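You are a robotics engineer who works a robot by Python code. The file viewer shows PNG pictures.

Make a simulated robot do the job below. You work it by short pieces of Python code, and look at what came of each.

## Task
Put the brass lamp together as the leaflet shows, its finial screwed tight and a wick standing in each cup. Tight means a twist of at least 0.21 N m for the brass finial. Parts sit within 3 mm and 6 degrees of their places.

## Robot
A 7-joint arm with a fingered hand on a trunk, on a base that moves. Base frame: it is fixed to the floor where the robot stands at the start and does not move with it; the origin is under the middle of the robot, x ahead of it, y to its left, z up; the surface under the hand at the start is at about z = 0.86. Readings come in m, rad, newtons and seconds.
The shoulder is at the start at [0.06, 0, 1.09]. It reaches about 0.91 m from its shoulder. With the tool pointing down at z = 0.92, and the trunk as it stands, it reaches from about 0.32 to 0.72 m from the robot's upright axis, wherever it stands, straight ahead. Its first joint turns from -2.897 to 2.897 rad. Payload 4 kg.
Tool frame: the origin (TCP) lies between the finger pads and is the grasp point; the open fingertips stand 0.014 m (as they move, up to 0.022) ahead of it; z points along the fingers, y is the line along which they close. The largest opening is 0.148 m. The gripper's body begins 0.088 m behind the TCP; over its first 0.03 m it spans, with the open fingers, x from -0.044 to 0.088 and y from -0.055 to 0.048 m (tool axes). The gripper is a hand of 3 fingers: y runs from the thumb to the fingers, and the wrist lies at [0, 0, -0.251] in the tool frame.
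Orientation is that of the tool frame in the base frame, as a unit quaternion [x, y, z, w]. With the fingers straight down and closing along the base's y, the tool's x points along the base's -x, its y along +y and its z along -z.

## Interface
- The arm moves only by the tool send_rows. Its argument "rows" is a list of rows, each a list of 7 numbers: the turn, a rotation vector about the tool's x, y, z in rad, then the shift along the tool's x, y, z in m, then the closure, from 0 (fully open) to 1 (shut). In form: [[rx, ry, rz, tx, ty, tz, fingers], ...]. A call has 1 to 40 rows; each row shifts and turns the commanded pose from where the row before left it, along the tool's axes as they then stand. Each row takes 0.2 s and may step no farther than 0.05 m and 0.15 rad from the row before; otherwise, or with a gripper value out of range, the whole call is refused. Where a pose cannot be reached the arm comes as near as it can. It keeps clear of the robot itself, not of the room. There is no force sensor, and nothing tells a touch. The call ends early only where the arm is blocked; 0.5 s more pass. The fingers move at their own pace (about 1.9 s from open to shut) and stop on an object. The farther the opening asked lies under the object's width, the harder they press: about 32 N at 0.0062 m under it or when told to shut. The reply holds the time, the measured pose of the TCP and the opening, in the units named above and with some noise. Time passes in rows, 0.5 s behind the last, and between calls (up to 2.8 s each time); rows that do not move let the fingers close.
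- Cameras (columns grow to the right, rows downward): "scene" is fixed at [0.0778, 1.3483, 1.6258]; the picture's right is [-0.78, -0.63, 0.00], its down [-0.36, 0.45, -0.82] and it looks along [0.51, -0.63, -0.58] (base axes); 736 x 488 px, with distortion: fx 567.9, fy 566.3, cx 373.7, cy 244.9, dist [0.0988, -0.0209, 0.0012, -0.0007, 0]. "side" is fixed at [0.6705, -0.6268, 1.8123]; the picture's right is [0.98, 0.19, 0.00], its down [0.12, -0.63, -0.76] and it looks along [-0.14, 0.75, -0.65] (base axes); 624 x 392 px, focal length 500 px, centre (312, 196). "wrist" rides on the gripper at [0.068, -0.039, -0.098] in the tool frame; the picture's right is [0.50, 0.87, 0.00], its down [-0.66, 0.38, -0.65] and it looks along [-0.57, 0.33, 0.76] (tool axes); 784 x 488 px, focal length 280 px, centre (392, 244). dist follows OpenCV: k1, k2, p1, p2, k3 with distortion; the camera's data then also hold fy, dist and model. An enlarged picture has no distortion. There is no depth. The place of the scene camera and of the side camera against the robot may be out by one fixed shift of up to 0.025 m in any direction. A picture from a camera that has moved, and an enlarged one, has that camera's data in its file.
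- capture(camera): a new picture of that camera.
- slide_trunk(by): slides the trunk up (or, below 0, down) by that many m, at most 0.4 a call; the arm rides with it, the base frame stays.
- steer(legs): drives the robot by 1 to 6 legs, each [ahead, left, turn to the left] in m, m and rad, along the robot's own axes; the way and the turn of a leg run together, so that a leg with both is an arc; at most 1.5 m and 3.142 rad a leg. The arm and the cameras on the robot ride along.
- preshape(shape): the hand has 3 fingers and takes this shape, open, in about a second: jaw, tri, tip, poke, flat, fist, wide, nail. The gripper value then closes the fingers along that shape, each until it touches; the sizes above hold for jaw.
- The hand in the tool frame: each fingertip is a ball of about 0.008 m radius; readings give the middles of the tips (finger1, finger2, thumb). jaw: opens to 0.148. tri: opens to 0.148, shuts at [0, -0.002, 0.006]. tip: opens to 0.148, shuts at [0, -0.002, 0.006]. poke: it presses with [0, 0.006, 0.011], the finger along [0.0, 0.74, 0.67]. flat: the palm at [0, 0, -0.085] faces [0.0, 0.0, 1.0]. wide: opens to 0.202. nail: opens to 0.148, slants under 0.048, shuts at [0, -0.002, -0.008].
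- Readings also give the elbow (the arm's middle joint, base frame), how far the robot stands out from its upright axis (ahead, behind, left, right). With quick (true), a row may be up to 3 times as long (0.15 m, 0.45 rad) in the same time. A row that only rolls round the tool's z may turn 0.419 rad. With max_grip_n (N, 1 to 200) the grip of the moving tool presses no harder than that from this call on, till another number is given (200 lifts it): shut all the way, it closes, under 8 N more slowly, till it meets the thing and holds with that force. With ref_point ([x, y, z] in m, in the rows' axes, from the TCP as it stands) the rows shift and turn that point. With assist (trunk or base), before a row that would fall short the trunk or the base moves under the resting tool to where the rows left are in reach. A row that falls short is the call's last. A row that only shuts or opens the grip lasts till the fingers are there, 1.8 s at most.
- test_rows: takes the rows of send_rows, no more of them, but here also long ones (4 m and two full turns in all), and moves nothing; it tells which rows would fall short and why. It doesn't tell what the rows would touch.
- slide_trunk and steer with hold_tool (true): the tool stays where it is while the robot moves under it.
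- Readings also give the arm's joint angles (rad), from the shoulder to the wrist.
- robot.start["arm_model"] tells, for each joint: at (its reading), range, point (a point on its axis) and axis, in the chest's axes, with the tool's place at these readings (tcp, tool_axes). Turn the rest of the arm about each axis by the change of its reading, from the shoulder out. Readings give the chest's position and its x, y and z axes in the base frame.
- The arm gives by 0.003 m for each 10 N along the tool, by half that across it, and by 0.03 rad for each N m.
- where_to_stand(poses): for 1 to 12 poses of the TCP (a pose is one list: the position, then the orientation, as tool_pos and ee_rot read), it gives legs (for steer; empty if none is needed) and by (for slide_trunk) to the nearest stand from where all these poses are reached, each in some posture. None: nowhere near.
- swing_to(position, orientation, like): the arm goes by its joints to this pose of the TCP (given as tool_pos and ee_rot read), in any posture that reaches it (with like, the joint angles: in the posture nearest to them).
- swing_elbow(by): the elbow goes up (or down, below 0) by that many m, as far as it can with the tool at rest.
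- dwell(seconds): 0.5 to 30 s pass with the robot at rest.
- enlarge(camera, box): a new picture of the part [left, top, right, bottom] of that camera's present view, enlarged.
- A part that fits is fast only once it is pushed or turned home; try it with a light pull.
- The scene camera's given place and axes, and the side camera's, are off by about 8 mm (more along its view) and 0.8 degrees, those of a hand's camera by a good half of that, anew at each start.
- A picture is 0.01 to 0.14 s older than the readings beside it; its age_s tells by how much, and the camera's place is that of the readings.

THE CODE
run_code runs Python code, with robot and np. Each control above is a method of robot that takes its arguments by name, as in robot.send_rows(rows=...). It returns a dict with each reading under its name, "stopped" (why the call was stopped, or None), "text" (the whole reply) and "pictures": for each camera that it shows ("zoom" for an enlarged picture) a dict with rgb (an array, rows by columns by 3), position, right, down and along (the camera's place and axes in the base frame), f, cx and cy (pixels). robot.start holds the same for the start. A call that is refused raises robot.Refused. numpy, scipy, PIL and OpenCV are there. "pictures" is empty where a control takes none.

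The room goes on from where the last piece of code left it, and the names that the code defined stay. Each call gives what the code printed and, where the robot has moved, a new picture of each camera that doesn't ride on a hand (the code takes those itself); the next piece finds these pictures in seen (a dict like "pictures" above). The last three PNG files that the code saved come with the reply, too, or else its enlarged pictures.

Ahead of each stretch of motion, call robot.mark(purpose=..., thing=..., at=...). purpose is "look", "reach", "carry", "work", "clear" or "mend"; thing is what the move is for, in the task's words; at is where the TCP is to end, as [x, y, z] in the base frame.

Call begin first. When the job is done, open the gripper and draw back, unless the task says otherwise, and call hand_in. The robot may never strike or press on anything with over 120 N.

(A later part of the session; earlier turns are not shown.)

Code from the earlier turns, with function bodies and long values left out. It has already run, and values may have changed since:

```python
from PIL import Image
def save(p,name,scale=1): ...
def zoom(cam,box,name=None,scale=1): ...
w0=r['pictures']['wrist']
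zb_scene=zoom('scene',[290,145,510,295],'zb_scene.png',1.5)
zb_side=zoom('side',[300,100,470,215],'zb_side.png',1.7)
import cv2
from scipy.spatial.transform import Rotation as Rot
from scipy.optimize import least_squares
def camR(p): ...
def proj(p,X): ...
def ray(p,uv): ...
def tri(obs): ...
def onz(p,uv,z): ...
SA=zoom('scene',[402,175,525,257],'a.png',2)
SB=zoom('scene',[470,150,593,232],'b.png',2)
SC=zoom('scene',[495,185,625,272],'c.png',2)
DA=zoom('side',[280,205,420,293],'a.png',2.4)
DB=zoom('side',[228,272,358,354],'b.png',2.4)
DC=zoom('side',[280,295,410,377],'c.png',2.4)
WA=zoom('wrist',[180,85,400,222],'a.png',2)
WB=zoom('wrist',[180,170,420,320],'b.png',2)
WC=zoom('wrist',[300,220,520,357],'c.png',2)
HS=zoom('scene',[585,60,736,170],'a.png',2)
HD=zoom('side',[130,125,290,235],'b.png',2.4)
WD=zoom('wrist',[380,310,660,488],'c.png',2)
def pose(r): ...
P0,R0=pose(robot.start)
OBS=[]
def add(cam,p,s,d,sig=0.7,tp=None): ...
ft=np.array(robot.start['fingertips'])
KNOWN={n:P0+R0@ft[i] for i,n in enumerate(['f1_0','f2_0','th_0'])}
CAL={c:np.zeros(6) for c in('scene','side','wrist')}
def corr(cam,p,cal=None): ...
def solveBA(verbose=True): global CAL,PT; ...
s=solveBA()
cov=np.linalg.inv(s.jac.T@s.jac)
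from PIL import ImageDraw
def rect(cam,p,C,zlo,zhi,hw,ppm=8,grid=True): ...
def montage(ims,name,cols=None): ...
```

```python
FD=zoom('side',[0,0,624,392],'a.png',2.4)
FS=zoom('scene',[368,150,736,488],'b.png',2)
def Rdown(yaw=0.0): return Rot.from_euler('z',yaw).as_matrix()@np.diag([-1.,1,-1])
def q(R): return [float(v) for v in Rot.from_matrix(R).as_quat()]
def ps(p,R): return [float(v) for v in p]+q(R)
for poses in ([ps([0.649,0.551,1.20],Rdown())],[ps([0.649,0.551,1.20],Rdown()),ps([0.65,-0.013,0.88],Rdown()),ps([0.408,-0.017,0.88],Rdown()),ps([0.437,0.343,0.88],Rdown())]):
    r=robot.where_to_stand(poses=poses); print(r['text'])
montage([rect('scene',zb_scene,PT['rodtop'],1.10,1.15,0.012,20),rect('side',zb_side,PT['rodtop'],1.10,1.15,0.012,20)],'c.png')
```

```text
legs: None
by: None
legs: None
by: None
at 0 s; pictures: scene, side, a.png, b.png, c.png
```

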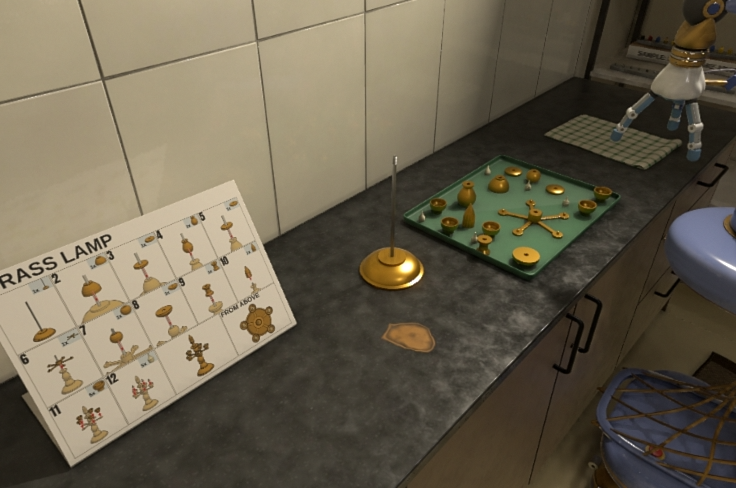

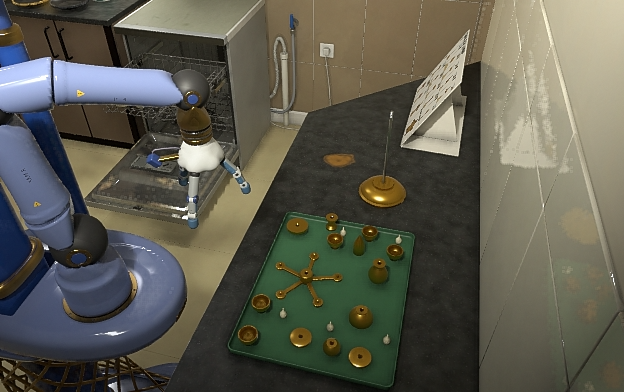

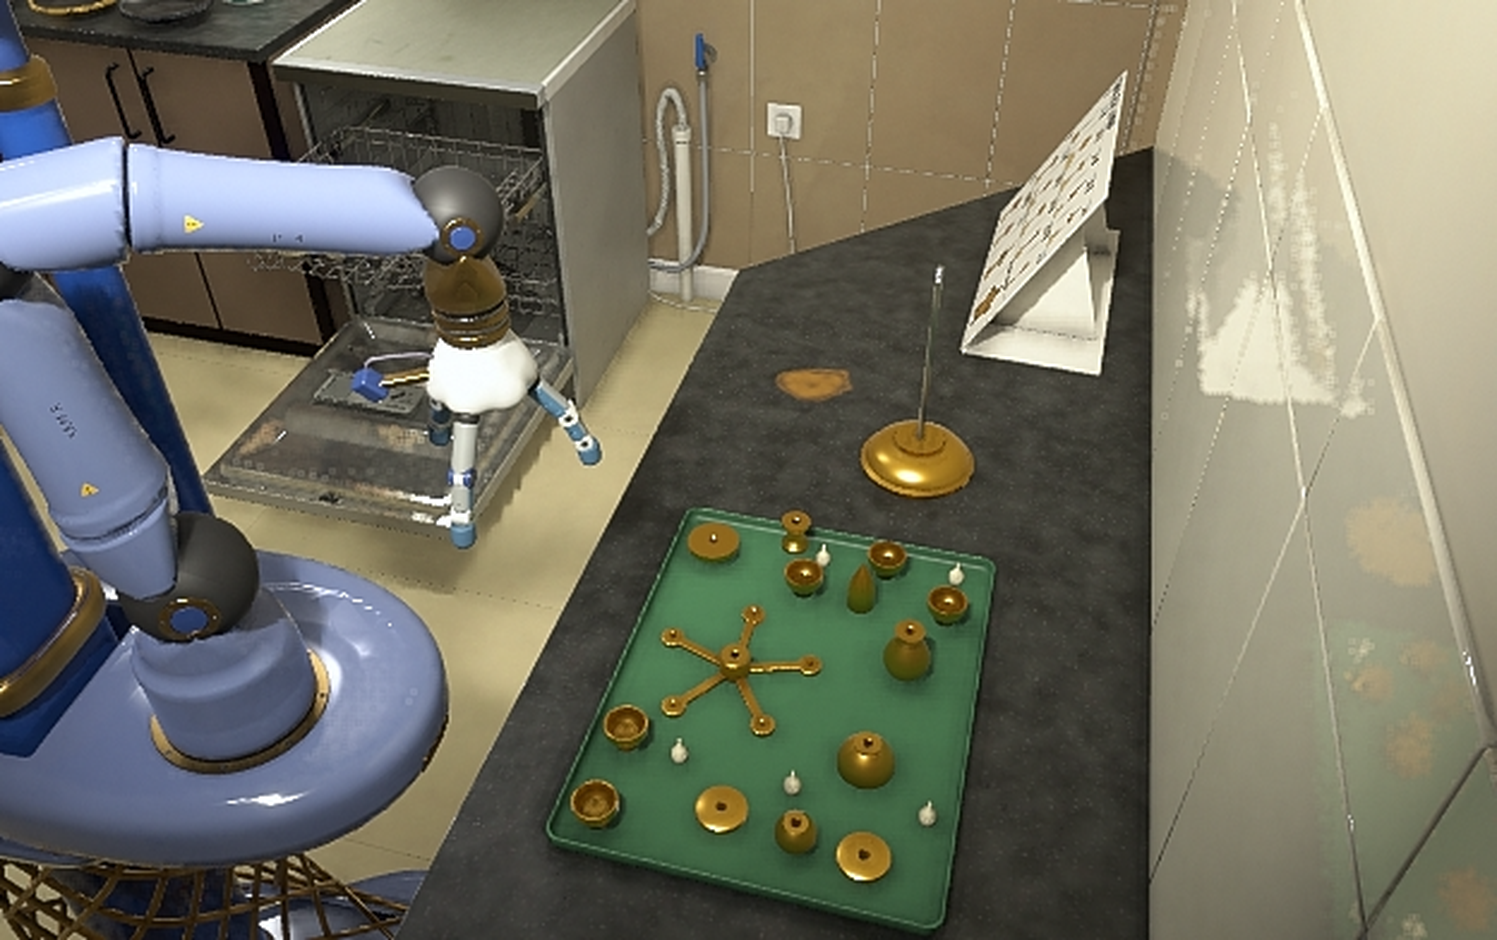

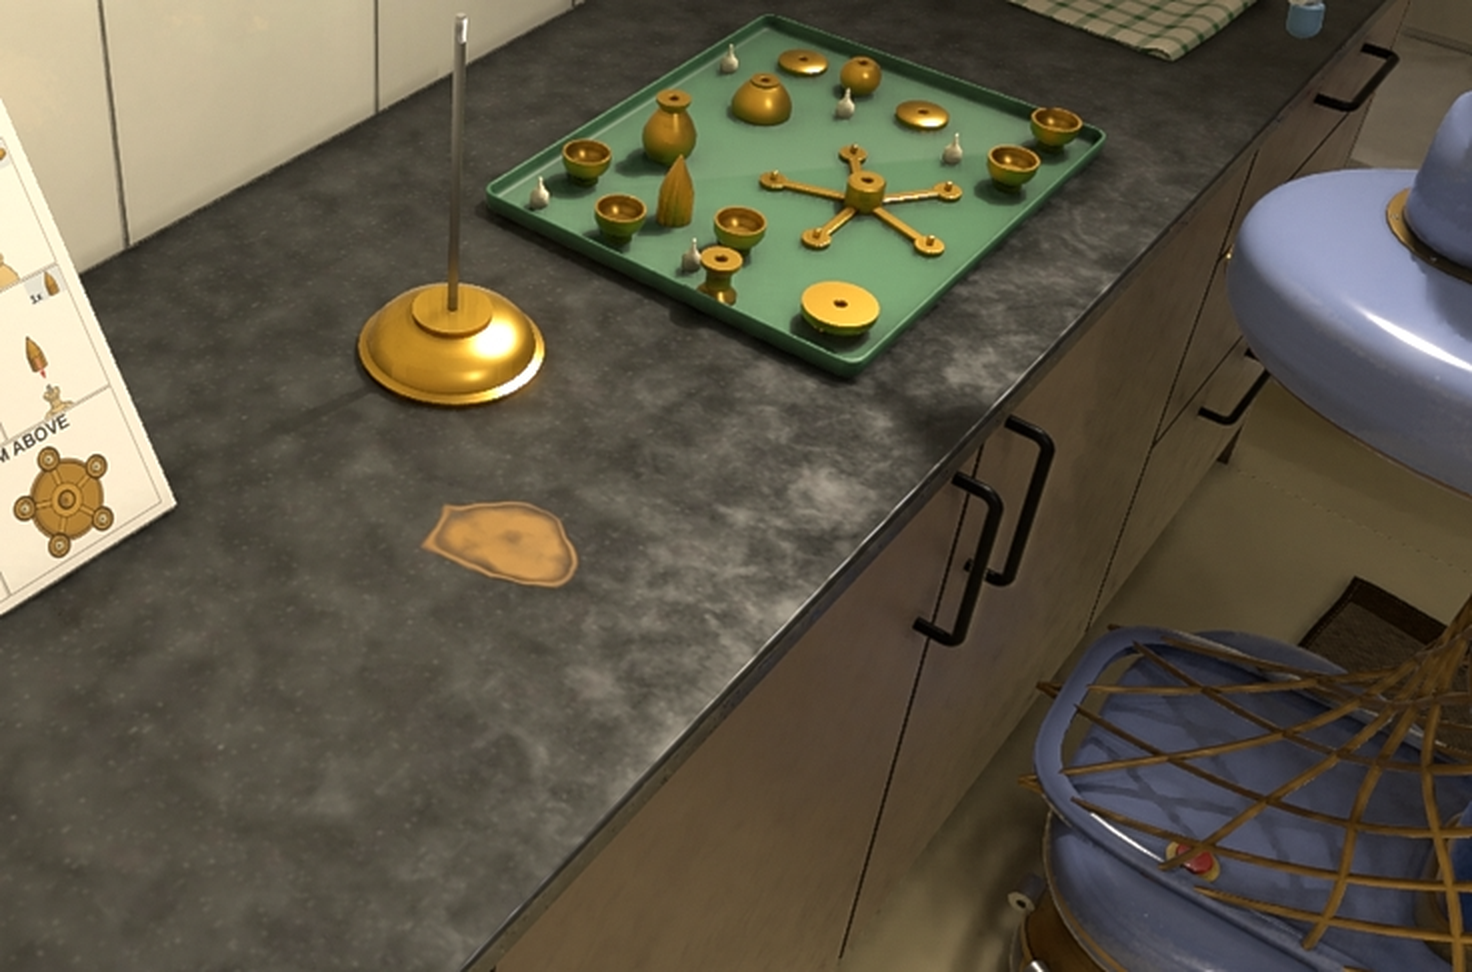

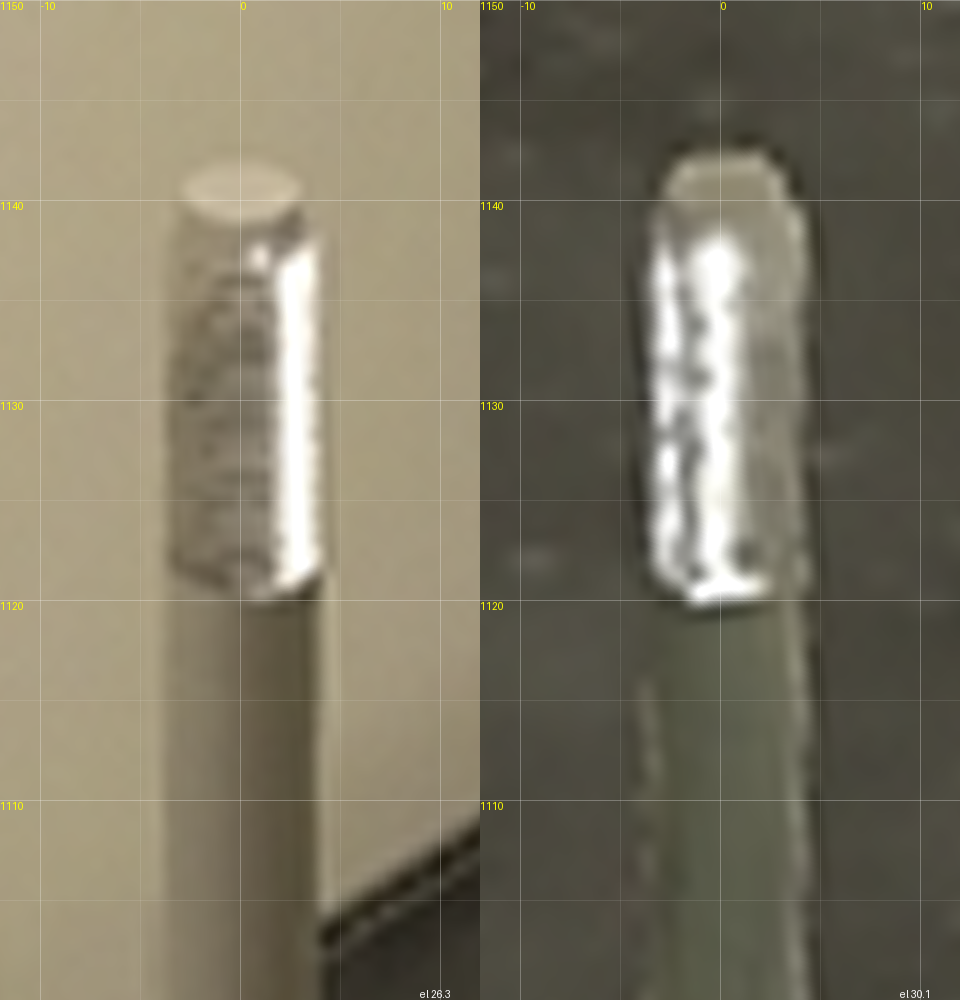

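```python
fd=corr('side',FD); fs=corr('scene',FS)
print('edge side',[np.round(onz(fd,np.array(uv)/2.4,0.862),3) for uv in[(740,270),(600,522),(400,928)]])
print('wall',[np.round(onz(fd,np.array(uv)/2.4,0.862),3) for uv in[(1152,150),(1149,900)]])
print('edge scene',[np.round(onz(fs,np.array(uv)/2,0.862),3) for uv in[(470,965),(1000,405),(1390,5)]])
print('leaflet',[np.round(onz(fd,np.array(uv)/2.4,0.862),3) for uv in[(962,351),(1101,374)]])
print('dishwasher door',[np.round(onz(fd,np.array(uv)/2.4,0.18),3) for uv in[(205,485),(470,535),(570,350)]])
print('tray corners',[np.round(onz(fd,np.array(uv)/2.4,0.878),3) for uv in[(688,507),(997,560),(942,930),(545,830)]])
# handle by scene+wrist
w=corr('wrist',w0)
for a,b in [((1045,445),(703,175)),((993,500),(762,218))]:
    print('handle',tri([(fs,np.array(a)/2),(w,np.array(b)/1.5)]))
print('deck front',tri([(fs,np.array((1229,257))/2),(fd,np.array((428,762))/2.4)]))
for p in ([0.5,0.1,1.2],[0.649,0.551,0.95],[0.649,0.551,1.1],[0.649,0.551,1.15],[0.649,0.3,1.2],[0.649,0.0,1.2],[0.649,0.551,1.18]):
    r=robot.where_to_stand(poses=[ps(p,Rdown())]); print(p,r['text'].replace('\n',' '))
```

```text
edge side [array([0.343, 0.961, 0.862]), array([0.295, 0.371, 0.862]), array([ 0.273, -0.149,  0.862])]
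wall [array([0.987, 1.515, 0.862]), array([ 0.897, -0.   ,  0.862])]
edge scene [array([0.339, 0.946, 0.862]), array([0.303, 0.353, 0.862]), array([ 0.239, -0.535,  0.862])]
leaflet [array([0.689, 0.808, 0.862]), array([0.878, 0.789, 0.862])]
dishwasher door [array([-0.806,  1.023,  0.18 ]), array([-0.211,  0.987,  0.18 ]), array([-0.213,  1.644,  0.18 ])]
tray corners [array([0.394, 0.4  , 0.878]), array([0.751, 0.381, 0.878]), array([ 0.723, -0.072,  0.878]), array([ 0.368, -0.044,  0.878])]
handle (array([0.27973586, 0.26866969, 0.7776878 ]), [np.float64(0.0020498794617394376), np.float64(0.0020498794617394215)])
handle (array([0.28463419, 0.35312815, 0.77662046]), [np.float64(0.004442454681477973), np.float64(0.004442454681477959)])
deck front (array([0.22891512, 0.02471366, 0.84722259]), [np.float64(0.005249300160221608), np.float64(0.005249300160221561)])
[0.5, 0.1, 1.2] legs: [] by: 0.0
[0.649, 0.551, 0.95] legs: [[0.0, 0.45, 0.0]] by: 0.0
[0.649, 0.551, 1.1] legs: None by: None
[0.649, 0.551, 1.15] legs: None by: None
[0.649, 0.3, 1.2] legs: None by: None
[0.649, 0.0, 1.2] legs: None by: None
[0.649, 0.551, 1.18] legs: None by: None
at 0 s; pictures: scene, side
```

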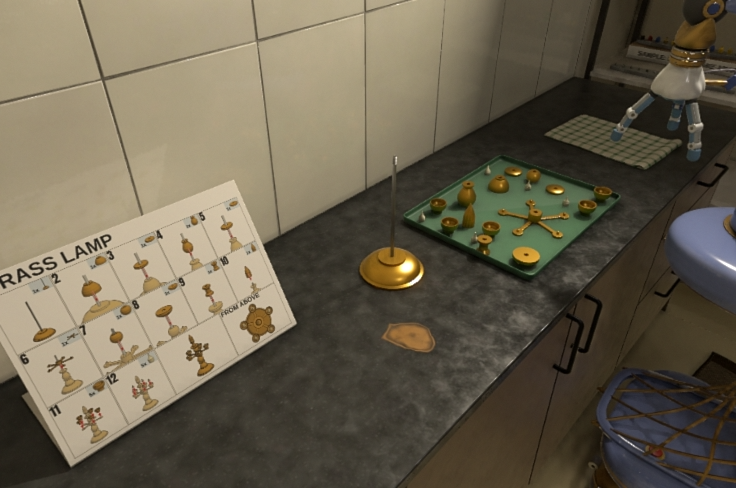

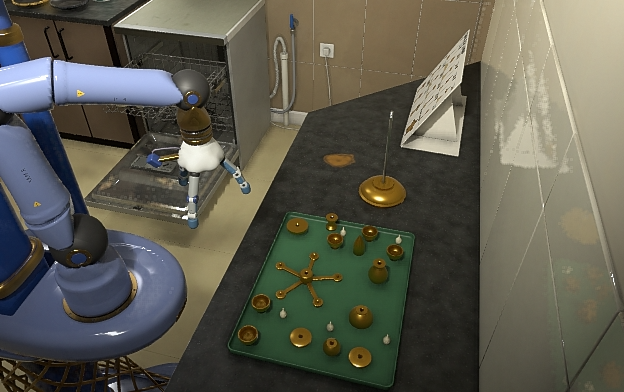

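```python
G1=zoom('scene',[500,330,736,488],'a.png',2)
G2=zoom('wrist',[280,0,580,187],'b.png',2)
G3=zoom('side',[20,280,200,392],'c.png',2.4)
```

```text
at 0 s; pictures: a.png, b.png, c.png
```

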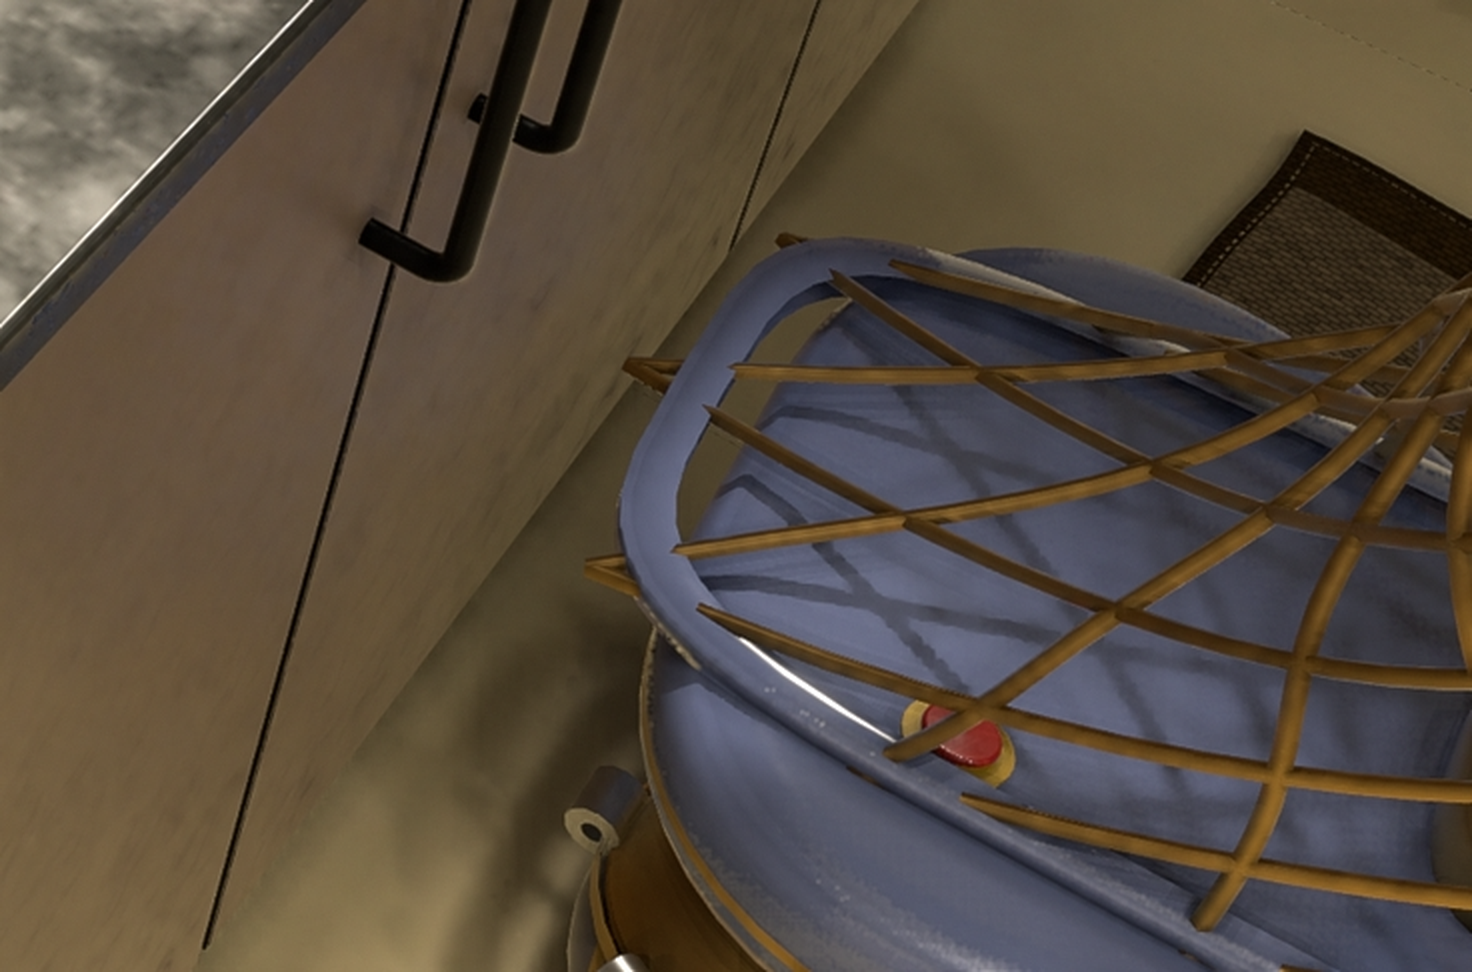

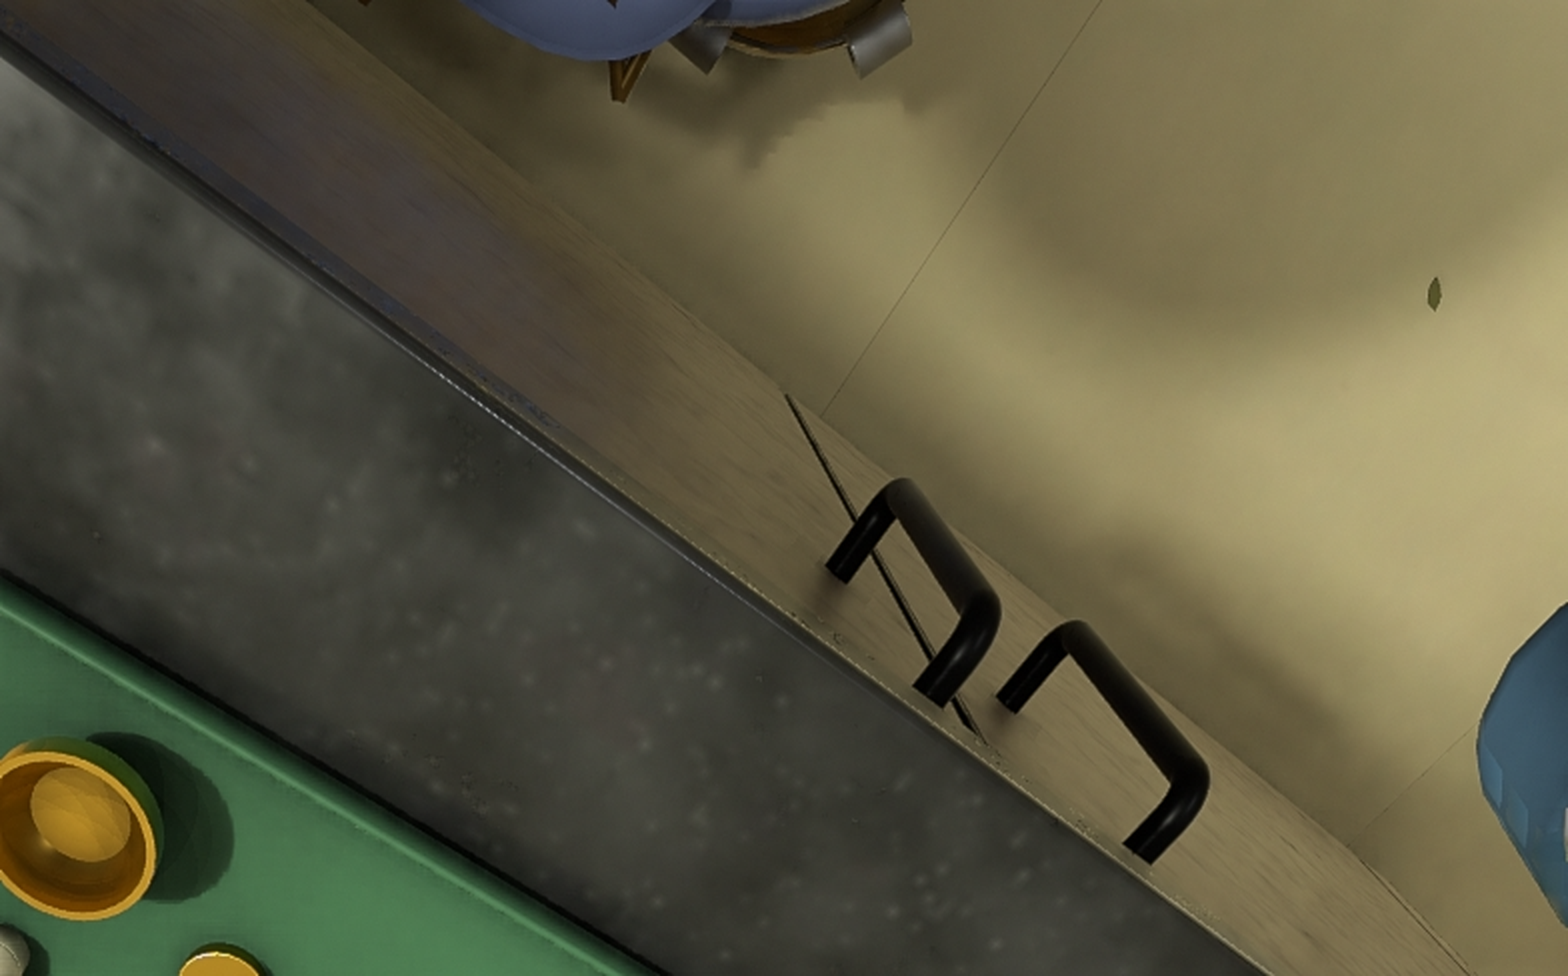

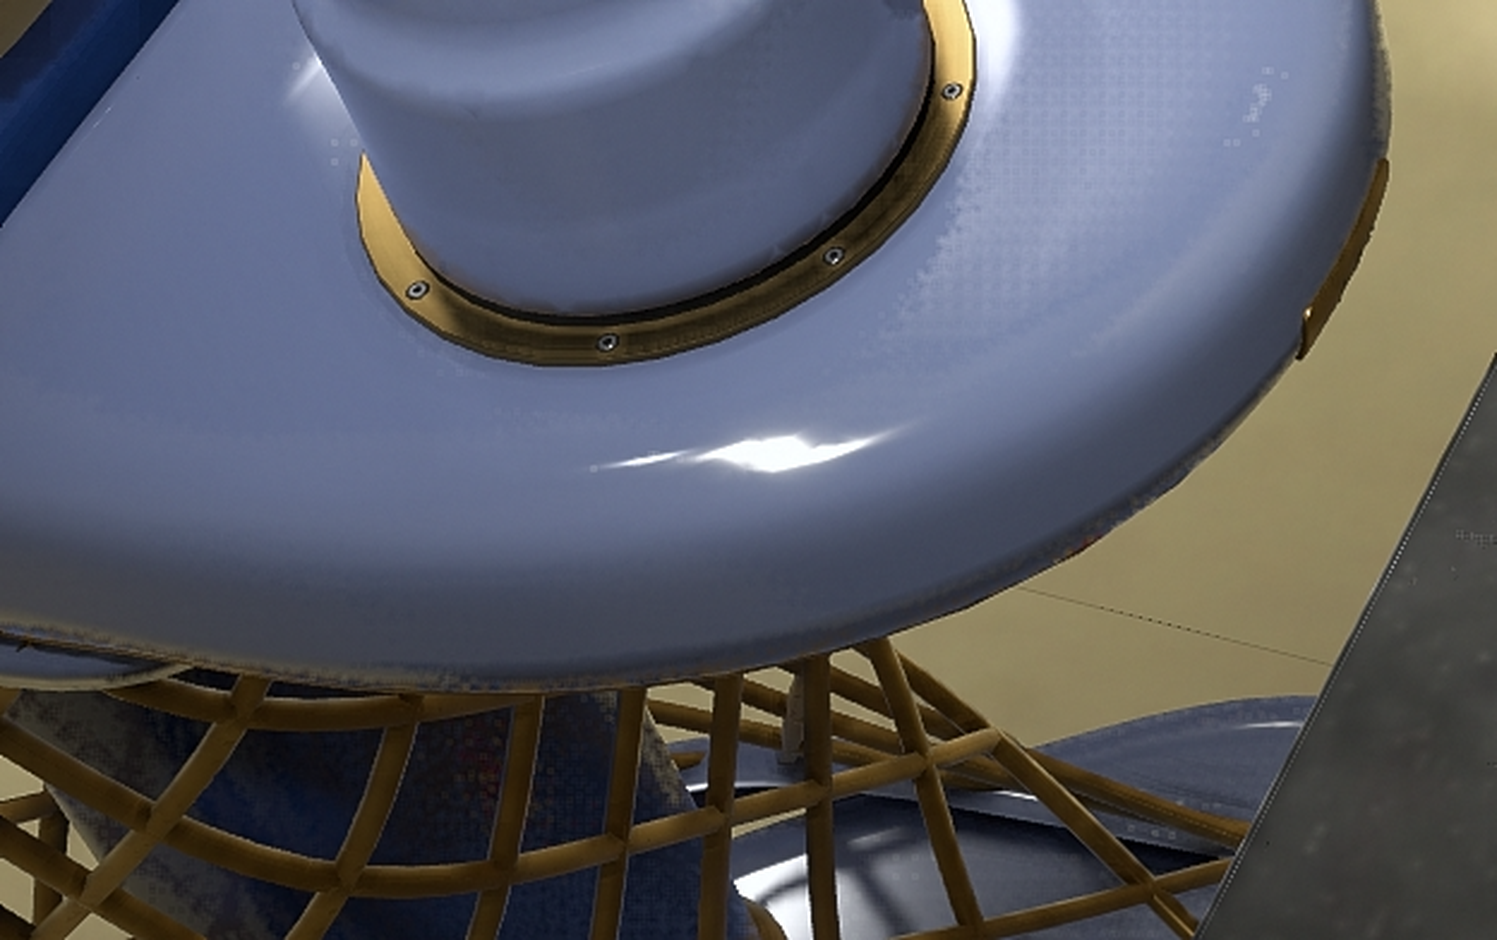

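```python
g1=corr('scene',G1); g2=corr('wrist',G2)
for n,a,b in [('twig',(586,567),(618,99)),('door bottom',(206,947),(787,395)),('handle foot',(366,233),(1008,703)),('roller',(590,830),(858,62))]:
    print(n,tri([(g1,np.array(a)/2),(g2,np.array(b)/2)]))
am=robot.start['arm_model']
AX=np.array(am['axis']);AX/=np.linalg.norm(AX,axis=1)[:,None];PO=np.array(am['point']);Q0=np.array(am['at']);RG=np.array(am['range'])
def fk(qq):
    R=np.eye(3);t=np.zeros(3)
    for i in range(7):
        Ri=Rot.from_rotvec(AX[i]*(qq[i]-Q0[i])).as_matrix(); t=t+R@(PO[i]-Ri@PO[i]); R=R@Ri
    return R@np.array(am['tcp'])+t, R@np.array(am['tool_axes']).T
def ik(p,R,stand,q0=None):
    x,y,h,zc=stand; Rc=Rot.from_euler('z',h).as_matrix(); pl=Rc.T@(np.array(p)-[x,y,zc]); Rl=Rc.T@R
    q0=Q0 if q0 is None else q0
    def f(qq):
        a,B=fk(qq); return np.r_[(a-pl)*100,Rot.from_matrix(B@Rl.T).as_rotvec()*10,(qq[2])*0.05,(qq[4])*0.05]
    s=least_squares(f,np.clip(q0,RG[:,0]+1e-3,RG[:,1]-1e-3),bounds=(RG[:,0],RG[:,1])); return s.x,np.linalg.norm(s.fun[:3])/100
for st in [(0.02,0.35,-0.064,1.156),(0.03,0.40,-0.064,1.156),(0.035,0.45,-0.064,1.156),(0.04,0.55,-0.064,1.156)]:
    print(st)
    for n,p in [('rod',[0.649,0.551,1.18]),('dome',[.641,.088,.88]),('ringA',[.651,-.013,.88]),('wickC',[.703,.038,.88]),('ball',[.589,-.006,.885])]:
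        qq,e=ik(p,Rdown(),st); print('  ',n,np.round(qq,2),round(e,4))
```

```text
twig (array([0.23983605, 0.13147442, 0.26527279]), [np.float64(0.0007635846247222767), np.float64(0.000763584624722319)])
door bottom (array([0.31715476, 0.31173053, 0.1052472 ]), [np.float64(3.764114512659331e-05), np.float64(3.764114512660401e-05)])
handle foot (array([0.3192521 , 0.35559879, 0.62485182]), [np.float64(0.00028061743782106075), np.float64(0.00028061743782096025)])
roller (array([0.17649688, 0.23542385, 0.23111566]), [np.float64(0.012756221859860485), np.float64(0.012756221859860577)])
(0.02, 0.35, -0.064, 1.156)
   rod [-0.41  1.04  0.    0.22 -0.    1.88 -1.23] 0.0
   dome [ 0.37  1.14 -0.    0.97 -0.    1.04 -2.  ] 0.0
   ringA [ 0.5   1.5   0.03  0.22 -0.03  1.38 -2.13] 0.0015
   wickC [ 0.4   1.5   0.04  0.22 -0.04  1.31 -2.02] 0.0044
   ball [ 0.54  1.13 -0.    0.96 -0.    1.05 -2.18] 0.0
(0.03, 0.4, -0.064, 1.156)
   rod [-0.33  0.77 -0.    0.74 -0.    1.64 -1.3 ] 0.0
   dome [ 0.45  1.2  -0.    0.85 -0.    1.1  -2.08] 0.0
   ringA [ 0.58  1.5   0.09  0.22 -0.09  1.31 -2.19] 0.0043
   wickC [ 0.47  1.51  0.06  0.22 -0.06  1.25 -2.09] 0.0065
   ball [ 0.61  1.24 -0.    0.75 -0.    1.16 -2.25] 0.0
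(0.035, 0.45, -0.064, 1.156)
   rod [-0.25  0.68 -0.    0.89 -0.    1.57 -1.38] 0.0
   dome [ 0.52  1.33 -0.    0.58 -0.    1.24 -2.15] 0.0
   ringA [ 0.63  1.51  0.06  0.22 -0.06  1.21 -2.25] 0.0082
   wickC [ 0.55  1.51  0.24  0.22 -0.25  1.17 -2.13] 0.0099
   ball [ 0.68  1.49  0.01  0.22 -0.01  1.41 -2.31] 0.0008
(0.04, 0.55, -0.064, 1.156)
   rod [-0.07  0.62 -0.    1.   -0.    1.52 -1.56] 0.0
   dome [ 0.64  1.51  0.06  0.22 -0.06  1.26 -2.27] 0.0064
   ringA [ 0.75  1.53  0.19  0.22 -0.21  0.97 -2.34] 0.0193
   wickC [ 0.65  1.54  0.13  0.22 -0.14  0.95 -2.25] 0.02
   ball [ 0.79  1.51  0.07  0.22 -0.08  1.16 -2.41] 0.0107
at 0 s; pictures: none, as the robot has not moved
```

```python
print('mid twig',onz(g1,np.array((623,367))/2,0.265))
class S: pass
S.p=np.array([0.2916,0.1409,1.1322]); S.R=Rdown(0); S.c=0.0; S.last=robot.start
LOG=[]
def yaw_of(R): return np.arctan2(-R[1,0],-R[0,0])
def report(r,tag=''):
    S.last=r; p,R=pose(r); e=Rot.from_matrix(R@S.R.T).as_rotvec()
    LOG.append((tag,{k:v for k,v in r.items() if k not in('pictures','text')},S.p.copy(),S.R.copy(),S.c))
    print(tag,'t',r['time_s'],'stop',r['stopped'],'pos',np.round(p,4),'err mm',np.round((p-S.p)*1000,1),'rot err mrad',np.round(e*1000,1),'w',r['width'],'q',np.round(r['joint angles'],2),'chest',r['chest position'])
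    print('   tips',r['fingertips'])
def curve(pts,blend=0.05):
    pts=[np.array(p,float) for p in pts]; out=[pts[0]]
    for i in range(1,len(pts)-1):
        a,b,c=pts[i-1],pts[i],pts[i+1]; bl=blend[i-1] if hasattr(blend,'__len__') else blend
        la,lc=np.linalg.norm(a-b),np.linalg.norm(c-b)
        A=b+(a-b)/la*min(bl,la*(0.5 if i>1 else 0.9)); C=b+(c-b)/lc*min(bl,lc*(0.5 if i<len(pts)-2 else 0.9))
        out+=[(1-t)**2*A+2*t*(1-t)*b+t*t*C for t in np.linspace(0,1,20)]
    out.append(pts[-1]); out=np.array(out); s=np.r_[0,np.cumsum(np.linalg.norm(np.diff(out,axis=0),axis=1))]
    return out,s
def plan(pts,yaw=None,c=None,blend=0.05,vmax=0.045,v0=0.012,v1=0.008,acc=0.012,yawspan=(0,1),cspan=(0,0.8),Rend=None,nmin=1):
    P,s=curve([S.p]+list(pts),blend); L=s[-1]
    R1=Rend if Rend is not None else (S.R if yaw is None else Rdown(yaw))
    rv=Rot.from_matrix(S.R.T@R1).as_rotvec()
    ss=np.linspace(0,L,400); v=np.minimum(vmax,np.minimum(np.sqrt(v0**2+2*acc*ss),np.sqrt(v1**2+2*acc*(L-ss))))
    T=np.r_[0,np.cumsum(np.diff(ss)/v[1:])]
    n=max(nmin,int(np.ceil(T[-1]-1e-6)),int(np.ceil(np.linalg.norm(rv)/0.14/(yawspan[1]-yawspan[0]))))
    out=[]; c1=S.c if c is None else c
    for k in range(1,n+1):
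        u=k/n; sk=np.interp(u*T[-1],T,ss) if L>0 else 0; p=np.array([np.interp(sk,s,P[:,j]) for j in range(3)])
        f=np.clip((u-yawspan[0])/(yawspan[1]-yawspan[0]),0,1); g=np.clip((u-cspan[0])/(cspan[1]-cspan[0]),0,1)
        out.append((p,S.R@Rot.from_rotvec(rv*f).as_matrix(),S.c+(c1-S.c)*g))
    return out
def torows(seq):
    p,R=S.p,S.R; rows=[]
    for p1,R1,c in seq:
        rows.append([float(v) for v in np.r_[Rot.from_matrix(R.T@R1).as_rotvec(),R.T@(p1-p),c]]); p,R=p1,R1
    return rows
def run(seq,tag='',**kw):
    rows=torows(seq); r=robot.send_rows(rows=rows,**kw); S.p,S.R,S.c=seq[-1][0].copy(),seq[-1][1].copy(),seq[-1][2]
    report(r,tag+'(%d)'%len(rows)); return r
def test(seq): print(robot.test_rows(rows=torows(seq))['text'])
def cw(w): return float(np.clip(1-w/0.148,0,1))
YW=np.radians(-72)
d=PT['dome']
seq=plan([[d[0]-0.05,d[1]+0.005,1.02],[d[0],d[1],0.955]],yaw=YW,c=cw(0.076))
test(seq)
robot.mark(purpose='reach',thing='dome (step 2)',at=[float(d[0]),float(d[1]),0.884])
r=run(seq,'over dome'); print(r['text'])
```

```text
mid twig [0.27226415 0.00352371 0.265     ]
every row is in reach
fingertips at the last pose, as now bent (base frame): [[0.658, 0.168, 0.949], [0.702, 0.033, 0.949], [0.563, 0.063, 0.949]]
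over dome(12) t 2.9 stop None pos [0.6437 0.0885 0.9563] err mm [3.  0.4 1.3] rot err mrad [ 2.4  3.2 -0.4] w 0.0749 q [-0.26  0.85 -0.22  1.1   0.18  1.22 -0.26] chest [0.0003, 0.0001, 1.091]
   tips [[0.0389, 0.0219, 0.005], [-0.039, 0.0215, 0.005], [0.0, -0.0445, 0.0058]]
time_s: 2.9
tool_pos: [0.6437, 0.0885, 0.9563]
ee_rot: [0.588, 0.809, 0.0, -0.002]
width: 0.0749
shape: jaw
fingertips: [[0.0389, 0.0219, 0.005], [-0.039, 0.0215, 0.005], [0.0, -0.0445, 0.0058]]
joint angles: [-0.265, 0.846, -0.222, 1.1, 0.18, 1.216, -0.262]
elbow: [0.3279, 0.0634, 1.2862]
joints allow a turn about the tool's z of: [3.665, -3.142]
trunk travel left (down, up): [-0.525, 0.065]
robot x, y, heading: [0.0039, -0.0018, 0.002]
stands out: [0.706, 0.285, 0.342, 0.261]
chest position: [0.0003, 0.0001, 1.091]
chest axes: [[1.0, 0.0, -0.0002], [0.0, 1.0, 0.0], [0.0002, 0.0, 1.0]]
at 3 s; pictures: scene, side
```

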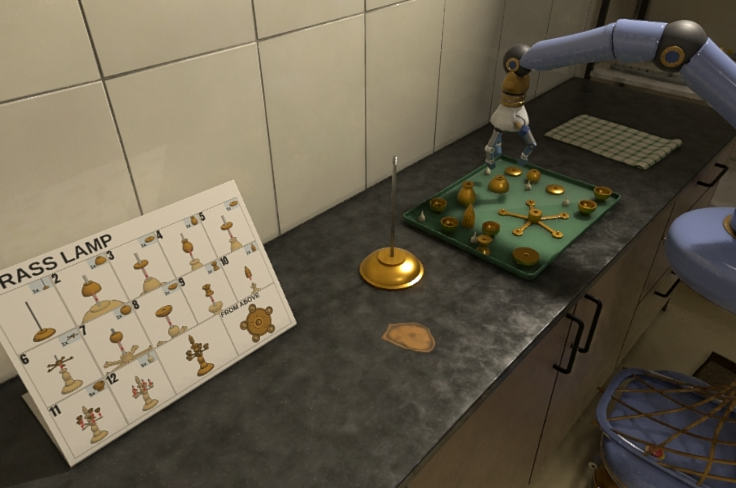

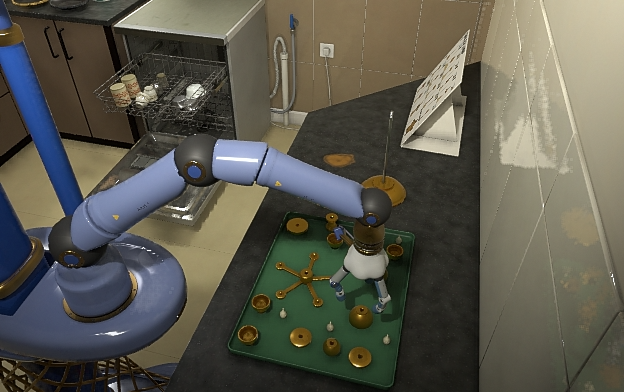

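```python
# nominal mount from start picture
MR=camR(robot.start['pictures']['wrist'])@R0; MP=R0.T@(robot.start['pictures']['wrist']['position']-P0)
def tool_from(p):
    R=camR(p).T@MR; return p['position']-R@MP,R
for i in range(5):
    r=robot.capture(camera='wrist'); w1=r['pictures']['wrist']; p,R=tool_from(w1); print(r.keys() if i==0 else '',np.round(p,4),np.round(Rot.from_matrix(R@S.R.T).as_rotvec()*1000,1))
save(w1,'a.png',2)
HS1=zoom('scene',[450,105,573,187],'b.png',2)
HD1=zoom('side',[305,255,425,330],'c.png',2.4)
```

```text
dict_keys(['stopped', 'text', 'taken', 'pictures']) [0.6418 0.0873 0.9572] [2.8 1.3 0.2]
 [0.6418 0.0873 0.9572] [2.8 1.3 0.2]
 [0.6418 0.0873 0.9572] [2.8 1.3 0.2]
 [0.6418 0.0873 0.9572] [2.8 1.3 0.2]
 [0.6418 0.0873 0.9572] [2.8 1.3 0.2]
at 3 s; pictures: a.png, b.png, c.png
```

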